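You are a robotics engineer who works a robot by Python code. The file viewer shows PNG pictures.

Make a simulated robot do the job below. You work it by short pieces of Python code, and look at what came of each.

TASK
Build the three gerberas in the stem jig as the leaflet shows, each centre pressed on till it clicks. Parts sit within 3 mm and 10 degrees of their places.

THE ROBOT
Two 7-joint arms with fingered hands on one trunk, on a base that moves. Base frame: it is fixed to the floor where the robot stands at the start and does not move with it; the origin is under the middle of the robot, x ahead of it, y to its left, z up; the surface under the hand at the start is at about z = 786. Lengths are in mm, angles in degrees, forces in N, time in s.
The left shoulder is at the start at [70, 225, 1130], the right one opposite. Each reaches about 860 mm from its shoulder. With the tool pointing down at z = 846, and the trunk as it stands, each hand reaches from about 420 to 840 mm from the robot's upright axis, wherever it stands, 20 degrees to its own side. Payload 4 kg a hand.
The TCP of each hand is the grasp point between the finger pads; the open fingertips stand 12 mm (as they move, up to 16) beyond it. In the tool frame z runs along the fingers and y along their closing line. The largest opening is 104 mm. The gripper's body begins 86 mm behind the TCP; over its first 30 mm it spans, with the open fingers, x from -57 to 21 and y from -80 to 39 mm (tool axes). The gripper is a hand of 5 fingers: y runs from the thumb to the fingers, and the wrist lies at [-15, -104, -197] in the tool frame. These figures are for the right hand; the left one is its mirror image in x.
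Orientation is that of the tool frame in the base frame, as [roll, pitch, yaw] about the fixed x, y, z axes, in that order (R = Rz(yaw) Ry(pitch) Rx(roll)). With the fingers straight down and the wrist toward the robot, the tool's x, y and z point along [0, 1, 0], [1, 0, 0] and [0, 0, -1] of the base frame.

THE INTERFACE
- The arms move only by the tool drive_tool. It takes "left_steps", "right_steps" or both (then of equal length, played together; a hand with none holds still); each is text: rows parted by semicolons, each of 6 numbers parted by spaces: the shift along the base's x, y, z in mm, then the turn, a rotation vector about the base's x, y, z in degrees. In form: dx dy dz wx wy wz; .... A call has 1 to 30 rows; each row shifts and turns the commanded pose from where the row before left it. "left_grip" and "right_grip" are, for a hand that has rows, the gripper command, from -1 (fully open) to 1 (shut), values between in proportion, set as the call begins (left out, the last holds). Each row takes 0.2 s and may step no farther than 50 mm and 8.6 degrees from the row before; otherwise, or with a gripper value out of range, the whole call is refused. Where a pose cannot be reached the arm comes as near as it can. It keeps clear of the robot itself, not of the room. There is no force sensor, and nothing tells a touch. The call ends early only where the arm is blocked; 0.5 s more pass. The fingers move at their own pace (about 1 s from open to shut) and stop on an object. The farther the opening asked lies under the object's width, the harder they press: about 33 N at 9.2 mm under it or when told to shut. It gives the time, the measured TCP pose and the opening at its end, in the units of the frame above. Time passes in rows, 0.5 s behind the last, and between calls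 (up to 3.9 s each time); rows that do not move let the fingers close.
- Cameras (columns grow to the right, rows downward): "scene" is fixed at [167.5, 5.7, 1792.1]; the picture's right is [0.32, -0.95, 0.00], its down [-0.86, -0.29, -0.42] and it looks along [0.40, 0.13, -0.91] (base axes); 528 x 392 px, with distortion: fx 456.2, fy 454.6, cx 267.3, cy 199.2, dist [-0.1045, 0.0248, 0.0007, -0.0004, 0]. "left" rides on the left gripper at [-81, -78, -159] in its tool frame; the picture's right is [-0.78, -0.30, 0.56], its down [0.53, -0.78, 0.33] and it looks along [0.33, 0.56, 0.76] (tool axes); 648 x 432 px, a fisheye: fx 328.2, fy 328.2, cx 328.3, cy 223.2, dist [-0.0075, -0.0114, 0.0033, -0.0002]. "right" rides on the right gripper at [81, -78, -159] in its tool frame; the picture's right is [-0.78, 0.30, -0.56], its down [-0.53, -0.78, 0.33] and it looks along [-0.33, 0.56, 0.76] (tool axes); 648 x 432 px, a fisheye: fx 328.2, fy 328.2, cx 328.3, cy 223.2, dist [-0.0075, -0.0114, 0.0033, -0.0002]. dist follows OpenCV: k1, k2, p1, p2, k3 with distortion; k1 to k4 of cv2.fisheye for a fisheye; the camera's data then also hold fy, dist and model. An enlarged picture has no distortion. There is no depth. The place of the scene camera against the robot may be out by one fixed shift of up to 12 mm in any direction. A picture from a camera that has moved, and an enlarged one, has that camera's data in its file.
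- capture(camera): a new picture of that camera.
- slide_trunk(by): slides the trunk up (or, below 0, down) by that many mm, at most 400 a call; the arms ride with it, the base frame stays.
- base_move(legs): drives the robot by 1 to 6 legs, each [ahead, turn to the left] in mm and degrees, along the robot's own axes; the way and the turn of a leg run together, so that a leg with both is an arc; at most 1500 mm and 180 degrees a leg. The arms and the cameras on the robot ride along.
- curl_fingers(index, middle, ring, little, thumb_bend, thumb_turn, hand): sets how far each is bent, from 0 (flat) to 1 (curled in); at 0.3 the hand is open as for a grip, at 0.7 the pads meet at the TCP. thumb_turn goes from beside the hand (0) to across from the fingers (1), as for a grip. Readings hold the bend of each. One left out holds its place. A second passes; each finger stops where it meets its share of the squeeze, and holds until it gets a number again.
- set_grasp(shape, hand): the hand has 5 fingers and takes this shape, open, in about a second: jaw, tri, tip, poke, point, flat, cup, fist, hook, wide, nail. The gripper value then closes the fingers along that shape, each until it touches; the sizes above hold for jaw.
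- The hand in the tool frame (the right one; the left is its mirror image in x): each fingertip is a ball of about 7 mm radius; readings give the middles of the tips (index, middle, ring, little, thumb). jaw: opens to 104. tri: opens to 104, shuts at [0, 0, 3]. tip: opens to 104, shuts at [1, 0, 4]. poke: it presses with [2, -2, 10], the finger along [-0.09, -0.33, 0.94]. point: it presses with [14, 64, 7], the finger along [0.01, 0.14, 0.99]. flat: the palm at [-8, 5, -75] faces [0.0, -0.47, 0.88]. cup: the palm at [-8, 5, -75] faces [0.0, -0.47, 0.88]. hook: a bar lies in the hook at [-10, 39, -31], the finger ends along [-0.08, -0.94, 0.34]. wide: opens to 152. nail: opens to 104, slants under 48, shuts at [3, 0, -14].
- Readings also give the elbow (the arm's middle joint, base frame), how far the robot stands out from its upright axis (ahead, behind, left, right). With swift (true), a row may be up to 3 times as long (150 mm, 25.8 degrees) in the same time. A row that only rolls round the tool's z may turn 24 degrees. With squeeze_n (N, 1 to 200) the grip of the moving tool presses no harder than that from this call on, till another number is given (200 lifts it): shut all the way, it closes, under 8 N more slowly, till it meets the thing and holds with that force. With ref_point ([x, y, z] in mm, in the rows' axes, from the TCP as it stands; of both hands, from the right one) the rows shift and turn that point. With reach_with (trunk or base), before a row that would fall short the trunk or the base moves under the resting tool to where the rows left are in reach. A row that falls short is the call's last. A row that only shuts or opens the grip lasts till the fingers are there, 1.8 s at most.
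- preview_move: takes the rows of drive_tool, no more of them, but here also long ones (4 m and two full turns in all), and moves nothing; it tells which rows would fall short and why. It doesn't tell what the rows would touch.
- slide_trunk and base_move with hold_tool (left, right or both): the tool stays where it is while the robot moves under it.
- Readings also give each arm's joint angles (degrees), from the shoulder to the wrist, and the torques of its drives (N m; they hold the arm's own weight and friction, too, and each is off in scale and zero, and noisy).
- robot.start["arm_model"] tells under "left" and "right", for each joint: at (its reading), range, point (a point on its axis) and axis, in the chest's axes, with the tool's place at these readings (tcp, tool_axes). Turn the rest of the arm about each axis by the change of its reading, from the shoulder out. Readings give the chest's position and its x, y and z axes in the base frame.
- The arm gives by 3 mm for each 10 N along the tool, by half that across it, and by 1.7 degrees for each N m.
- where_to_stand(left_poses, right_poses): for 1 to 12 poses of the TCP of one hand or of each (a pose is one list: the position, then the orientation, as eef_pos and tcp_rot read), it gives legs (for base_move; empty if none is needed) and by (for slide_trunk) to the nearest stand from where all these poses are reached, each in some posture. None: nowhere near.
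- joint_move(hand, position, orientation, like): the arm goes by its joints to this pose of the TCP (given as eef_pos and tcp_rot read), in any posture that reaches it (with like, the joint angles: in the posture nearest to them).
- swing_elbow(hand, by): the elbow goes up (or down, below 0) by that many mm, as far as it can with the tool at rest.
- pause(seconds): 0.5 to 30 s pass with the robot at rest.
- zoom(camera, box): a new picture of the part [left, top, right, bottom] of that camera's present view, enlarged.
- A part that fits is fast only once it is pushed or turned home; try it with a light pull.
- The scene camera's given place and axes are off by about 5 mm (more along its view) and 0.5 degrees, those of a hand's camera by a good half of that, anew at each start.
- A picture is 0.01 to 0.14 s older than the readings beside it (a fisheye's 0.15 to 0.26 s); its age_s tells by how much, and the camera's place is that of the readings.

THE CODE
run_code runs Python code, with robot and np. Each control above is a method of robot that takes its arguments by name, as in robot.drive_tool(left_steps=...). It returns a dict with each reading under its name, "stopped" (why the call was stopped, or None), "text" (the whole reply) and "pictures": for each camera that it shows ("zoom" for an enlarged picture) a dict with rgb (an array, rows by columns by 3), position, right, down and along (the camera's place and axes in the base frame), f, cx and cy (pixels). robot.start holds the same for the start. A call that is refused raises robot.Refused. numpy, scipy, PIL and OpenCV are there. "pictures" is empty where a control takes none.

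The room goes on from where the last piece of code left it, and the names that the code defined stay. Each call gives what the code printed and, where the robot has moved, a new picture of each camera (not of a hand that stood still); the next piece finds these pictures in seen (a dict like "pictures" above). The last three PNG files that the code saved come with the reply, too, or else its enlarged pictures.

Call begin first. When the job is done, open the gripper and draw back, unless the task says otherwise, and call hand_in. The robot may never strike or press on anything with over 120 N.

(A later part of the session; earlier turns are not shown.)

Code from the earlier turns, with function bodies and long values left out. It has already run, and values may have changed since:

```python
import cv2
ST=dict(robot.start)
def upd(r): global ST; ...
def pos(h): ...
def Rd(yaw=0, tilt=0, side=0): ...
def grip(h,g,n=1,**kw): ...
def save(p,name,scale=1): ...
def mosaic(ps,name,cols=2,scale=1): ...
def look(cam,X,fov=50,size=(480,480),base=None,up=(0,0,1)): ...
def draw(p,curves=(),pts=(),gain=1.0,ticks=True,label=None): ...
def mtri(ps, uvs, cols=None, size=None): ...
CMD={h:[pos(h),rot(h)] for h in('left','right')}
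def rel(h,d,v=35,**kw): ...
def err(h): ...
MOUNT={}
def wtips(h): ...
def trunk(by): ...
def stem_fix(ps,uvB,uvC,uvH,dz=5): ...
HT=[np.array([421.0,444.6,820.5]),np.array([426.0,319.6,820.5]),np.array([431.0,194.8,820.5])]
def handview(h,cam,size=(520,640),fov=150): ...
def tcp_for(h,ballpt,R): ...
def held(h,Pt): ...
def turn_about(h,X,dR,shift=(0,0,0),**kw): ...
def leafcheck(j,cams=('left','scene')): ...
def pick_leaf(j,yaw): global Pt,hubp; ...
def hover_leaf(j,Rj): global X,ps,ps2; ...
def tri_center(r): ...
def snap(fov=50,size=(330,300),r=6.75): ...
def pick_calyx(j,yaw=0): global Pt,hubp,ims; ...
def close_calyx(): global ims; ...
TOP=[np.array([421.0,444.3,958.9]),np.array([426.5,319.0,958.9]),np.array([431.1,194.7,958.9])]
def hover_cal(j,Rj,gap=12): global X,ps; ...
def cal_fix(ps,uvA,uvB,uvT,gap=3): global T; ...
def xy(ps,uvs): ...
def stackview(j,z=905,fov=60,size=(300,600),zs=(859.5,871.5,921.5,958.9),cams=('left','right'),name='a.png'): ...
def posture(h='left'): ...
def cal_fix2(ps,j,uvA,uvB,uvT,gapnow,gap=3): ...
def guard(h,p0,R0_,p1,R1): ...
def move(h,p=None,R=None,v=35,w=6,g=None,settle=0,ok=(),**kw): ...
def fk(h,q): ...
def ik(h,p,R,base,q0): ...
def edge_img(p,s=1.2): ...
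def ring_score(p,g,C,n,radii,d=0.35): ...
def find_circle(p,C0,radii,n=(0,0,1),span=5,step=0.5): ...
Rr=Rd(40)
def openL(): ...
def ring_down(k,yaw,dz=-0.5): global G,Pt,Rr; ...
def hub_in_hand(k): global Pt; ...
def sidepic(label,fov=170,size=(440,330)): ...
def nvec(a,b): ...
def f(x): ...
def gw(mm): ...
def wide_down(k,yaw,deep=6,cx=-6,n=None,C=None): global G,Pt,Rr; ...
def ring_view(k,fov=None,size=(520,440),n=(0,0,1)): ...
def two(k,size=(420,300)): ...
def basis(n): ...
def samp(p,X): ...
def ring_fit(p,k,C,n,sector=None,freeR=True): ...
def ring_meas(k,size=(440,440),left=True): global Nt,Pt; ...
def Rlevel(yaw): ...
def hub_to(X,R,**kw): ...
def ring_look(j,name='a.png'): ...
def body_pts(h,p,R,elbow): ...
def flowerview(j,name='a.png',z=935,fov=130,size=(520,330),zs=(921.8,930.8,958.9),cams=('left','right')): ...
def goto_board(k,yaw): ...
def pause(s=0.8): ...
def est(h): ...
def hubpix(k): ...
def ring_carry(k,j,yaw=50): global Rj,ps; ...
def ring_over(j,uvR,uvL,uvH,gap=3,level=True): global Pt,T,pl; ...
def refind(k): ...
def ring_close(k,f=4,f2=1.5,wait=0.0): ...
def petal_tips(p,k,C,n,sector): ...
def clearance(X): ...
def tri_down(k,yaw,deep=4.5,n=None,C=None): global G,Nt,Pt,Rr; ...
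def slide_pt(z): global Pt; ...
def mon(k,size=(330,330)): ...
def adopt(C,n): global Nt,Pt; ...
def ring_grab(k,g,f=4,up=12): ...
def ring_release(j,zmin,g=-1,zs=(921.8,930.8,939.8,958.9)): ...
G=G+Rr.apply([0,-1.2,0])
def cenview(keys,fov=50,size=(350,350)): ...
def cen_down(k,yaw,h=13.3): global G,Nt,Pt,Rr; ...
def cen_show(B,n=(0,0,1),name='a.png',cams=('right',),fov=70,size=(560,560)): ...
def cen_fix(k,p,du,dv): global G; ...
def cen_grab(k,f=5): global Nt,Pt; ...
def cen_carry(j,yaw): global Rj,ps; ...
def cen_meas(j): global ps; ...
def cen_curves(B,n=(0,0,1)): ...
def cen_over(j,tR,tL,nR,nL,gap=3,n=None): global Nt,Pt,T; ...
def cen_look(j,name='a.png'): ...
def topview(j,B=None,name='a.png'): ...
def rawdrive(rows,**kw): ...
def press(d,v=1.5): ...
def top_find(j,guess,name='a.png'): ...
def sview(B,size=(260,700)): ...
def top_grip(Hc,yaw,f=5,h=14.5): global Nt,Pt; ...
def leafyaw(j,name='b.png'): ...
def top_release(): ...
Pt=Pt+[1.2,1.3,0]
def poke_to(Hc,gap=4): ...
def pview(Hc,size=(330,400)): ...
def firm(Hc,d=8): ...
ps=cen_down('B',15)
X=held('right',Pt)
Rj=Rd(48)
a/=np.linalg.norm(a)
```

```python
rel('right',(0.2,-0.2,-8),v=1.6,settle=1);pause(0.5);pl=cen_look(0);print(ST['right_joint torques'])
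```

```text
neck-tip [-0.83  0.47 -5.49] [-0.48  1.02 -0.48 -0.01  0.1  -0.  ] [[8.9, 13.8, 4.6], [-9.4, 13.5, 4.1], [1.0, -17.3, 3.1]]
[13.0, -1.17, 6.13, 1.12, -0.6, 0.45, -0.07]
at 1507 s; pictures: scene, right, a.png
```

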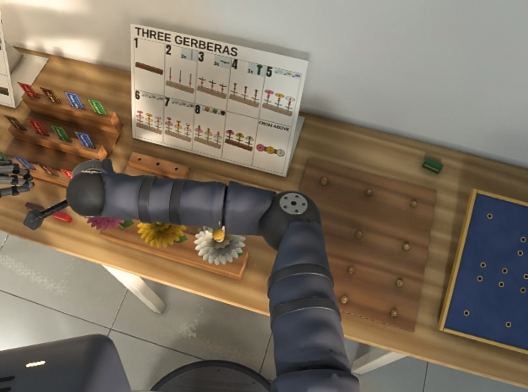

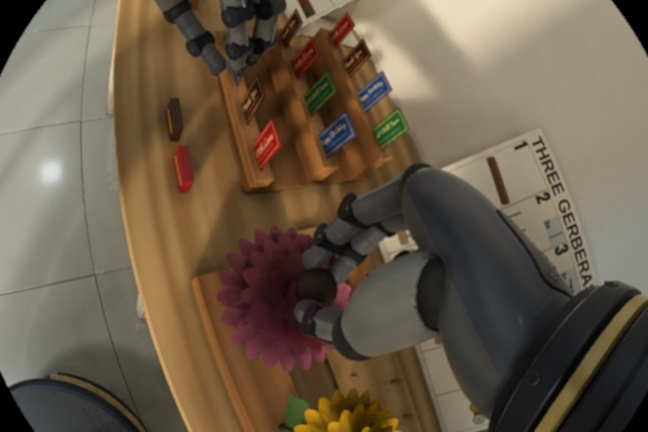

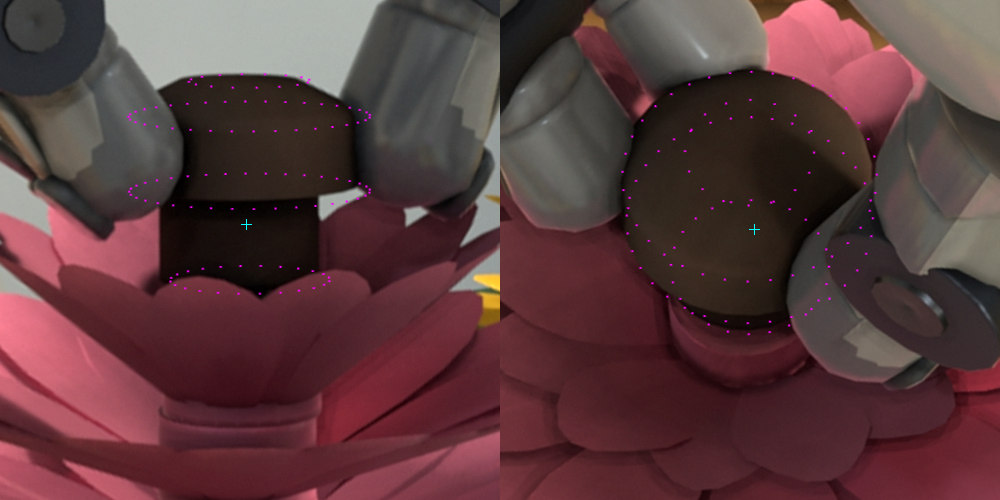

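```python
B0=np.array([HT[0][0],HT[0][1],949.9])
press(3,1.5);a=sview(B0);press(2.4,1.2);b=sview(B0);press(-5.5,1.4);c=sview(B0);mosaic([a,b,c],'a.png',3)
```

```text
cmd z 968.4 err [-0.98 -0.18 -0.38 -0.01  0.1  -0.  ] tip [ 8.9 13.8  4.6] tq [12.37, -1.65, 6.21, 0.82, -0.58, 0.54, -0.13]
cmd z 966.0 err [ 0.52  0.62  1.42  0.07  0.03 -0.  ] tip [ 8.9 13.8  4.6] tq [11.51, -0.74, 4.8, 0.89, -0.3, 0.24, -0.11]
cmd z 971.5 err [-0.38  0.62 -1.68 -0.01  0.1  -0.  ] tip [ 8.9 13.8  4.6] tq [12.72, -1.33, 6.3, 1.11, -0.6, 0.5, -0.07]
at 1510 s; pictures: scene, a.png
```

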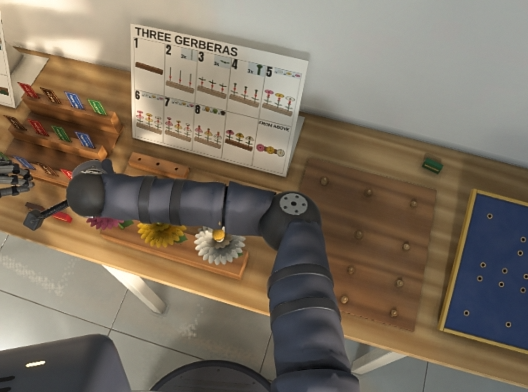

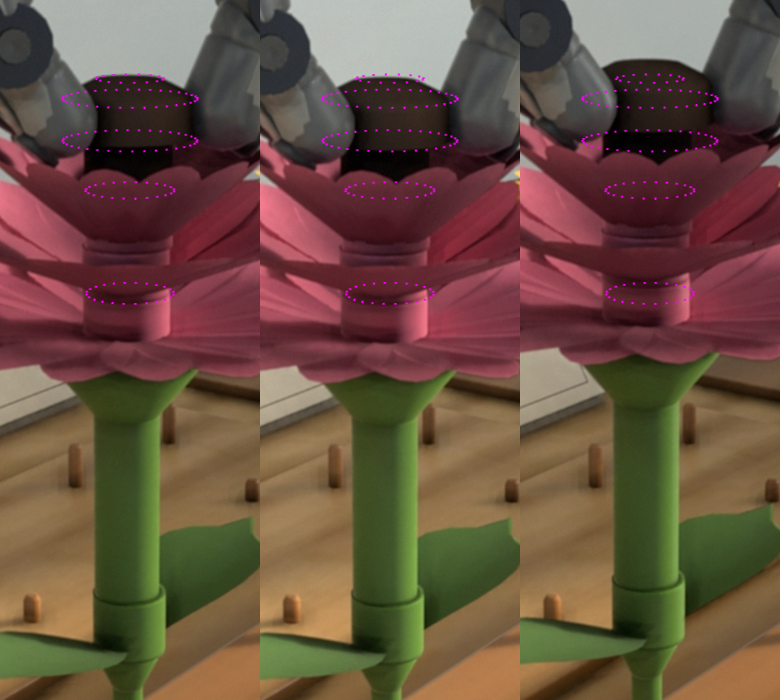

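```python
rel('right',(-0.4,-0.4,-3.6),v=1.2,settle=1);upd(robot.pause(seconds=0.5))
top_release();q0=top_find(0,B0+[0,0,20]);save(np.hstack(leafyaw(0)),'b.png')
```

```text
[[9.2, 20.7, 3.1], [-8.1, 20.7, 4.1], [1.1, -22.1, 3.8]]
at 1517 s; pictures: scene, right, a.png, b.png
```

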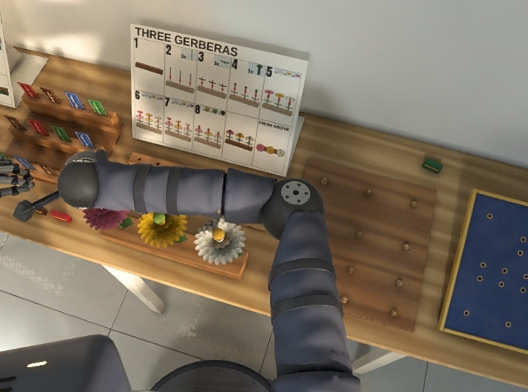

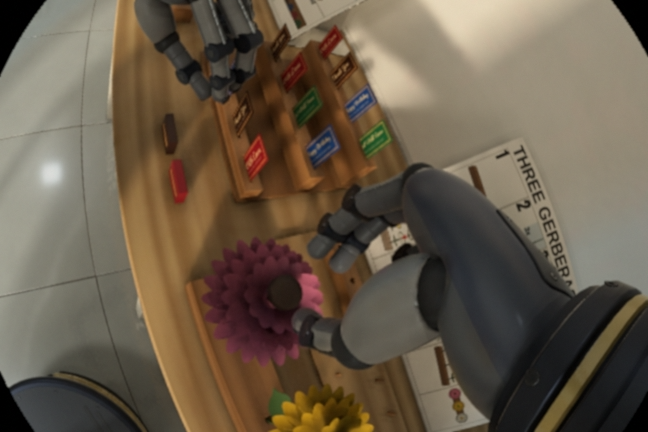

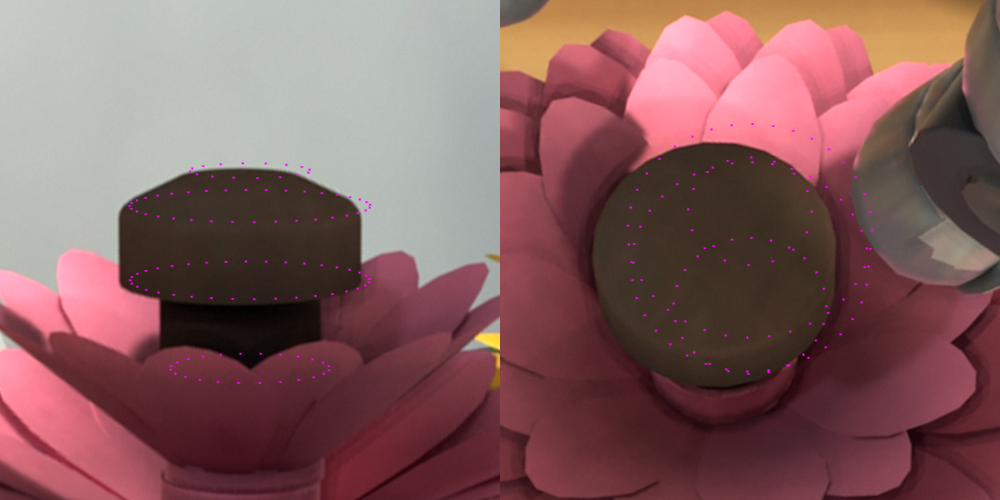

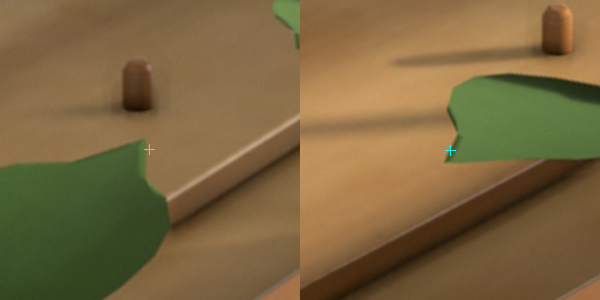

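```python
H0,e=mtri(q0,[(240,175),(714,232)]);print(H0,e);H0[2]=969.9
firm(H0);q0=top_find(0,B0+[0,0,20],'b.png')
```

```text
[418.95 448.18 969.75] [0.38 0.38]
[12.9, -0.69, 6.26, 0.48, -0.61, 0.4, -0.08]
cmd z 978.0 err [-0.12 -0.52  2.11  0.18 -0.12 -0.  ] tip [ 3.3 -1.4  2.5] tq [11.11, 0.02, 4.65, 0.36, -0.28, 0.12, -0.13]
cmd z 973.0 err [-0.82  1.68  6.11  0.54 -0.17  0.1 ] tip [ 1.9 -1.2  3. ] tq [8.54, 0.52, 1.81, -0.45, 0.24, -0.46, -0.24]
cmd z 988.0 err [-0.22  0.18 -0.19 -0.03 -0.06 -0.  ] tip [1.8 1.8 2.6] tq [13.17, -0.23, 6.61, 0.68, -0.55, 0.37, -0.11]
at 1533 s; pictures: scene, right, a.png, b.png
```

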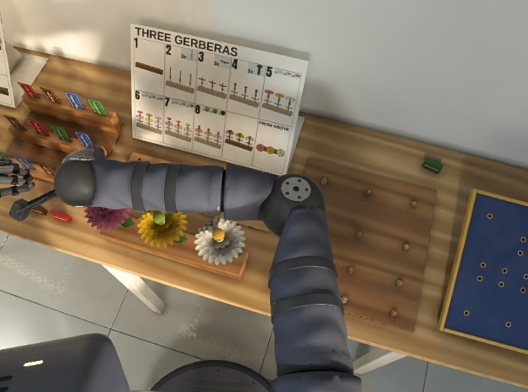

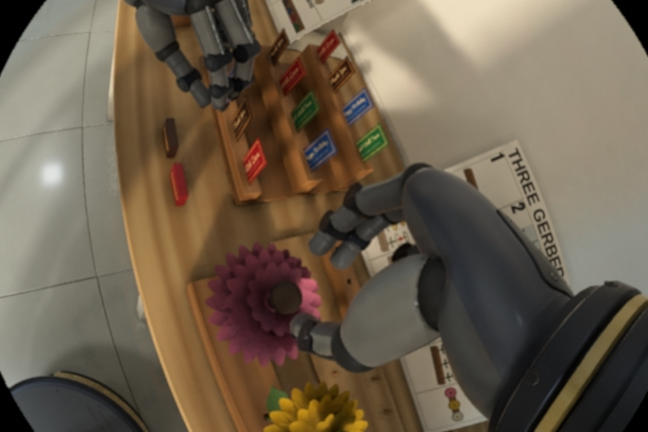

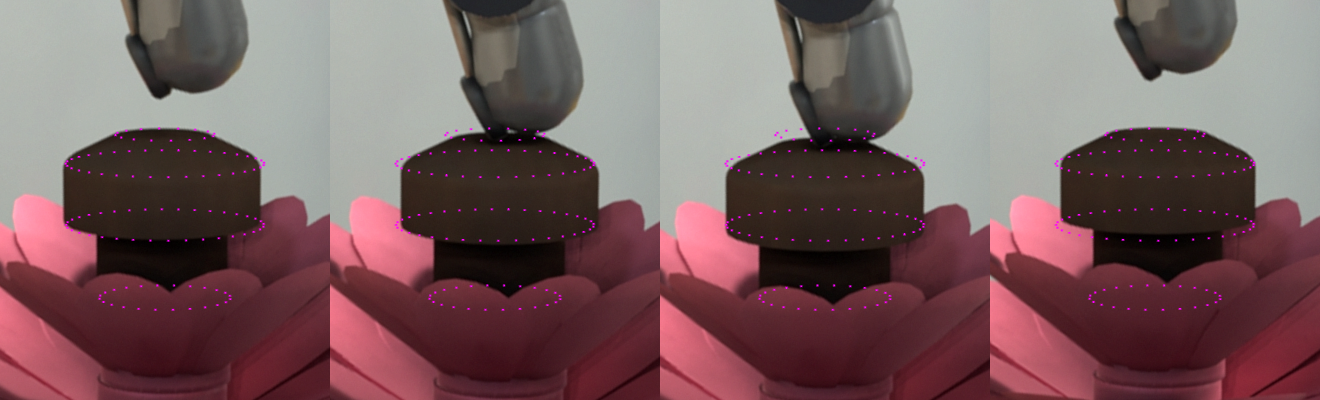

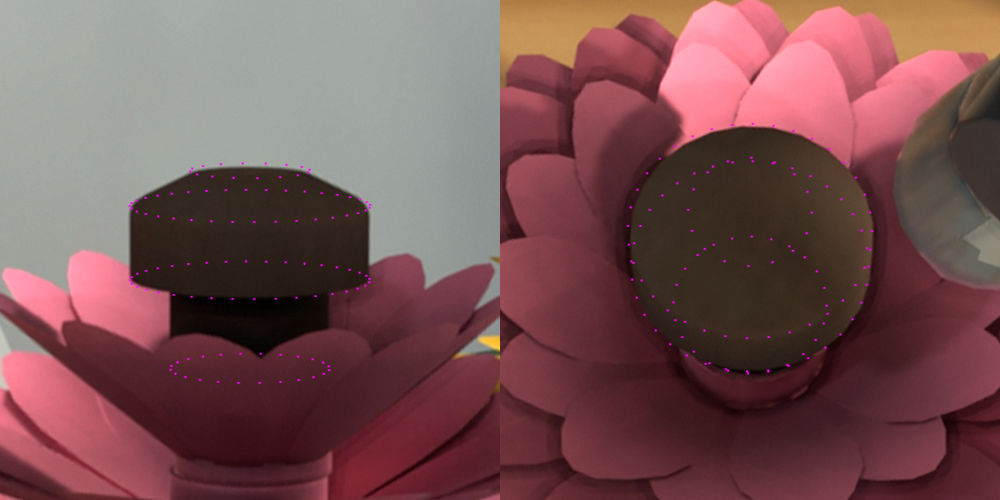

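```python
move('right',[470,430,1040],Rd(48),v=20);move('right',[530,200,1040],Rd(44));grip('right',-1,squeeze_n=200);pause(6)
ims=[]
for c in('left','right'):
    for j in range(3):
        B=np.array([HT[j][0],HT[j][1],949.9]);p=look(c,B+[0,0,8],50,(400,400));ims.append(draw(p,cen_curves(B),gain=1.4))
mosaic(ims,'a.png',3)
L=[leafyaw(j) for j in range(3)];mosaic([l[0] for l in L]+[l[1] for l in L],'b.png',3)
```

```text
at 1555 s; pictures: scene, right, a.png, b.png
```

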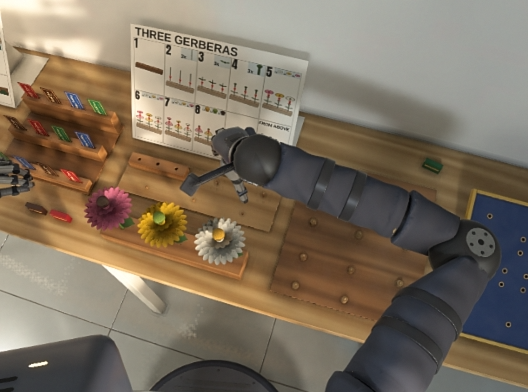

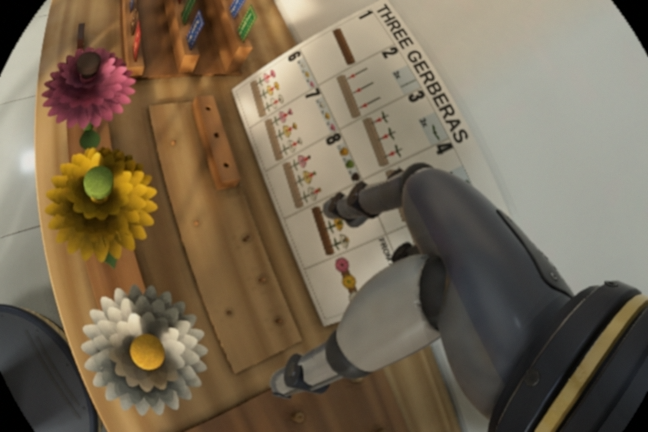

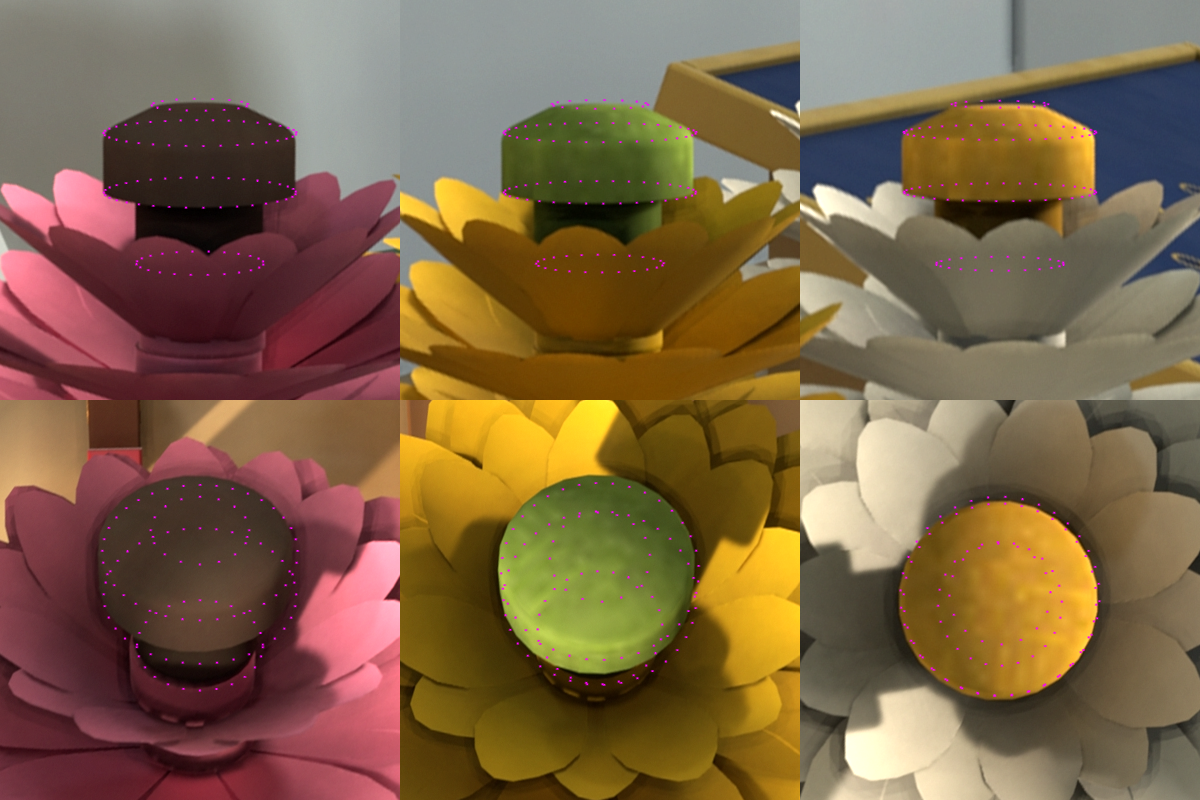

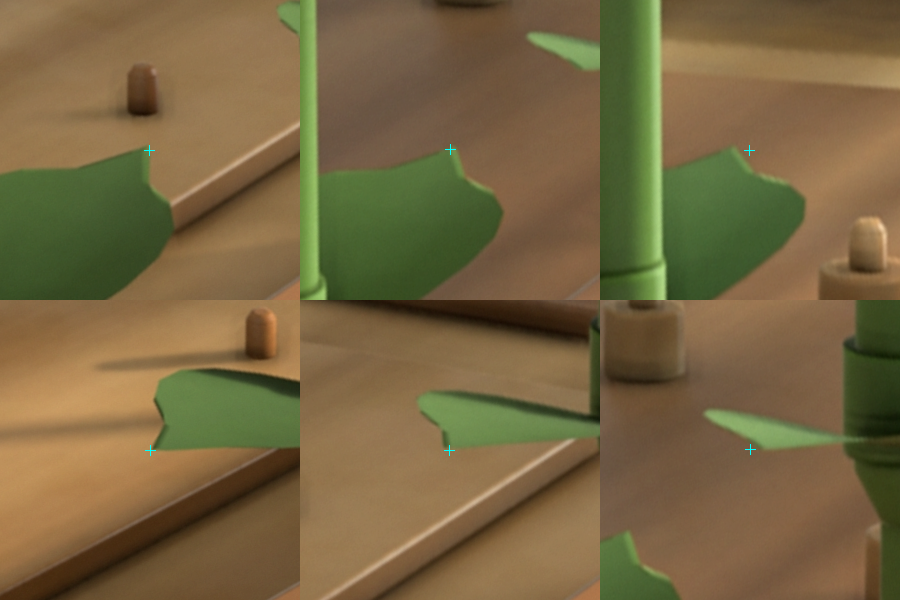

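```python
p=look('left',[426,320,890],300,(900,600));save(draw(p,gain=1.3),'a.png')
move('right',[560,40,1030],Rd(40),v=25)
rel('left',(-25,25,40),v=15);grip('left',-1,squeeze_n=200);pause(3)
s0=robot.start['pictures']['scene']['rgb'];s1=robot.capture(camera='scene')['pictures']['scene']['rgb']
save(cv2.resize(np.hstack([s0,s1]),None,fx=1.5,fy=1.5,interpolation=cv2.INTER_CUBIC),'b.png')
z=robot.zoom(camera='scene',box=[70,170,270,290])['pictures']['zoom']['rgb'];save(z,'c.png')
print(ST['left_opening'],ST['right_opening'],pos('left'),pos('right'))
```

```text
98.7 97.6 [ 376.7  643.2 1005.8] [ 560.7   39.9 1029.4]
at 1572 s; pictures: scene, right, left, a.png, b.png, c.png
```

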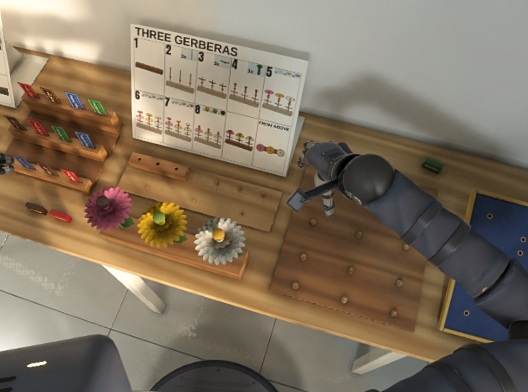

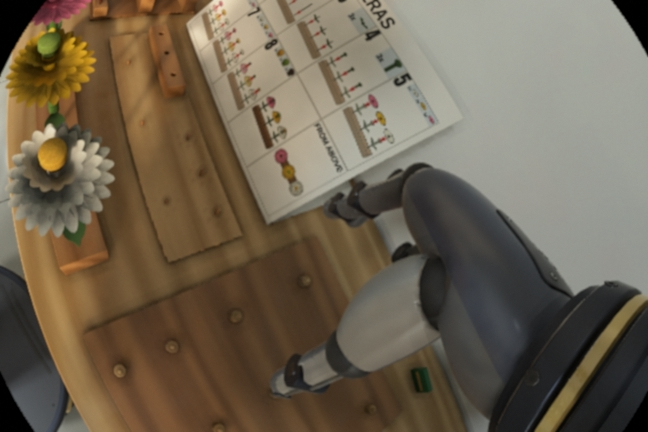

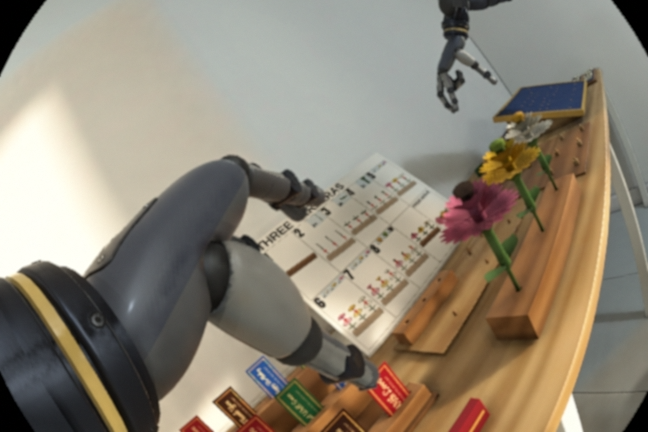

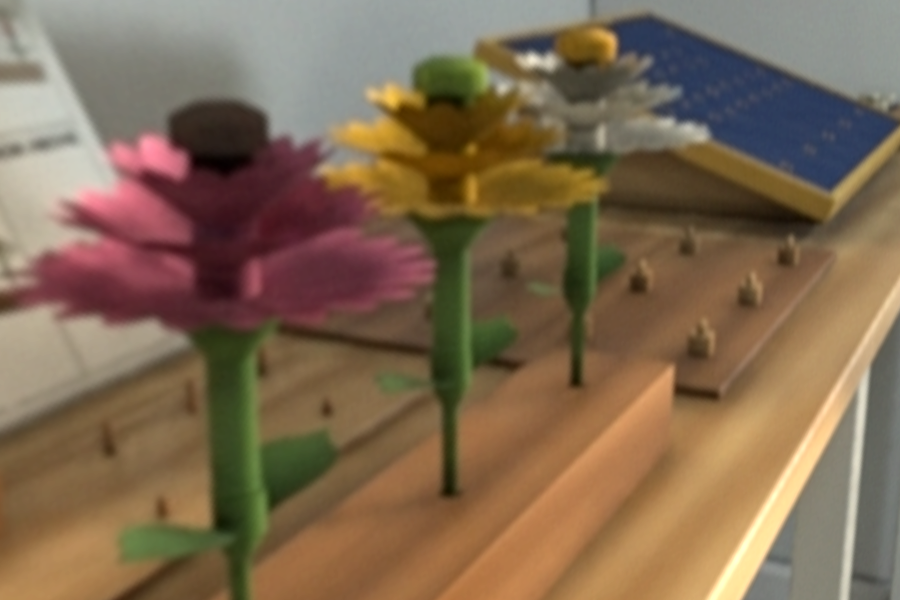

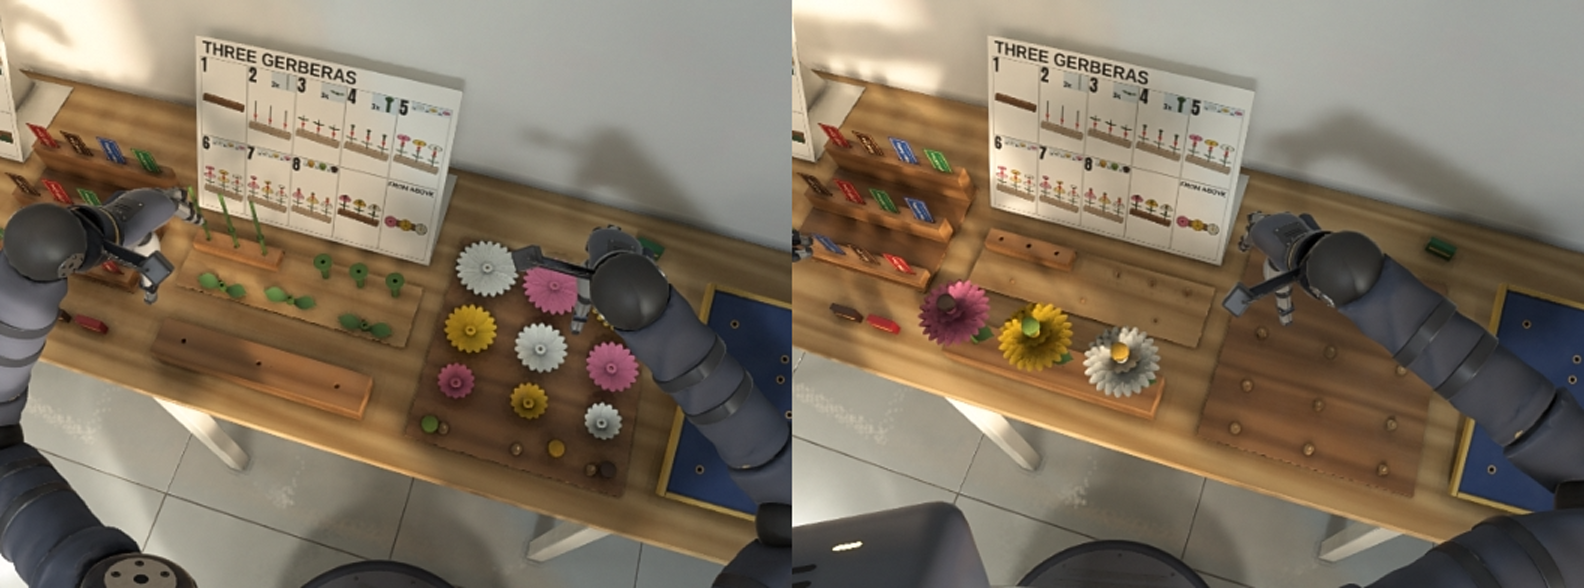

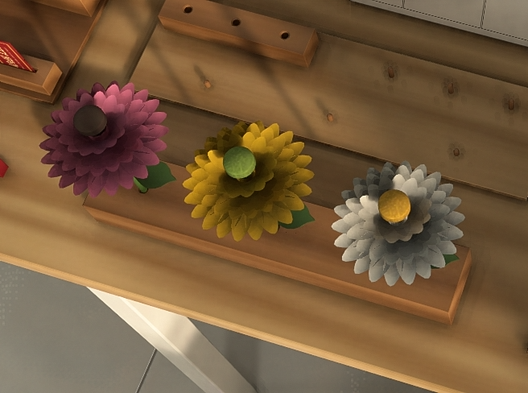

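Request:
hand_in()

```text
Handed in.
```

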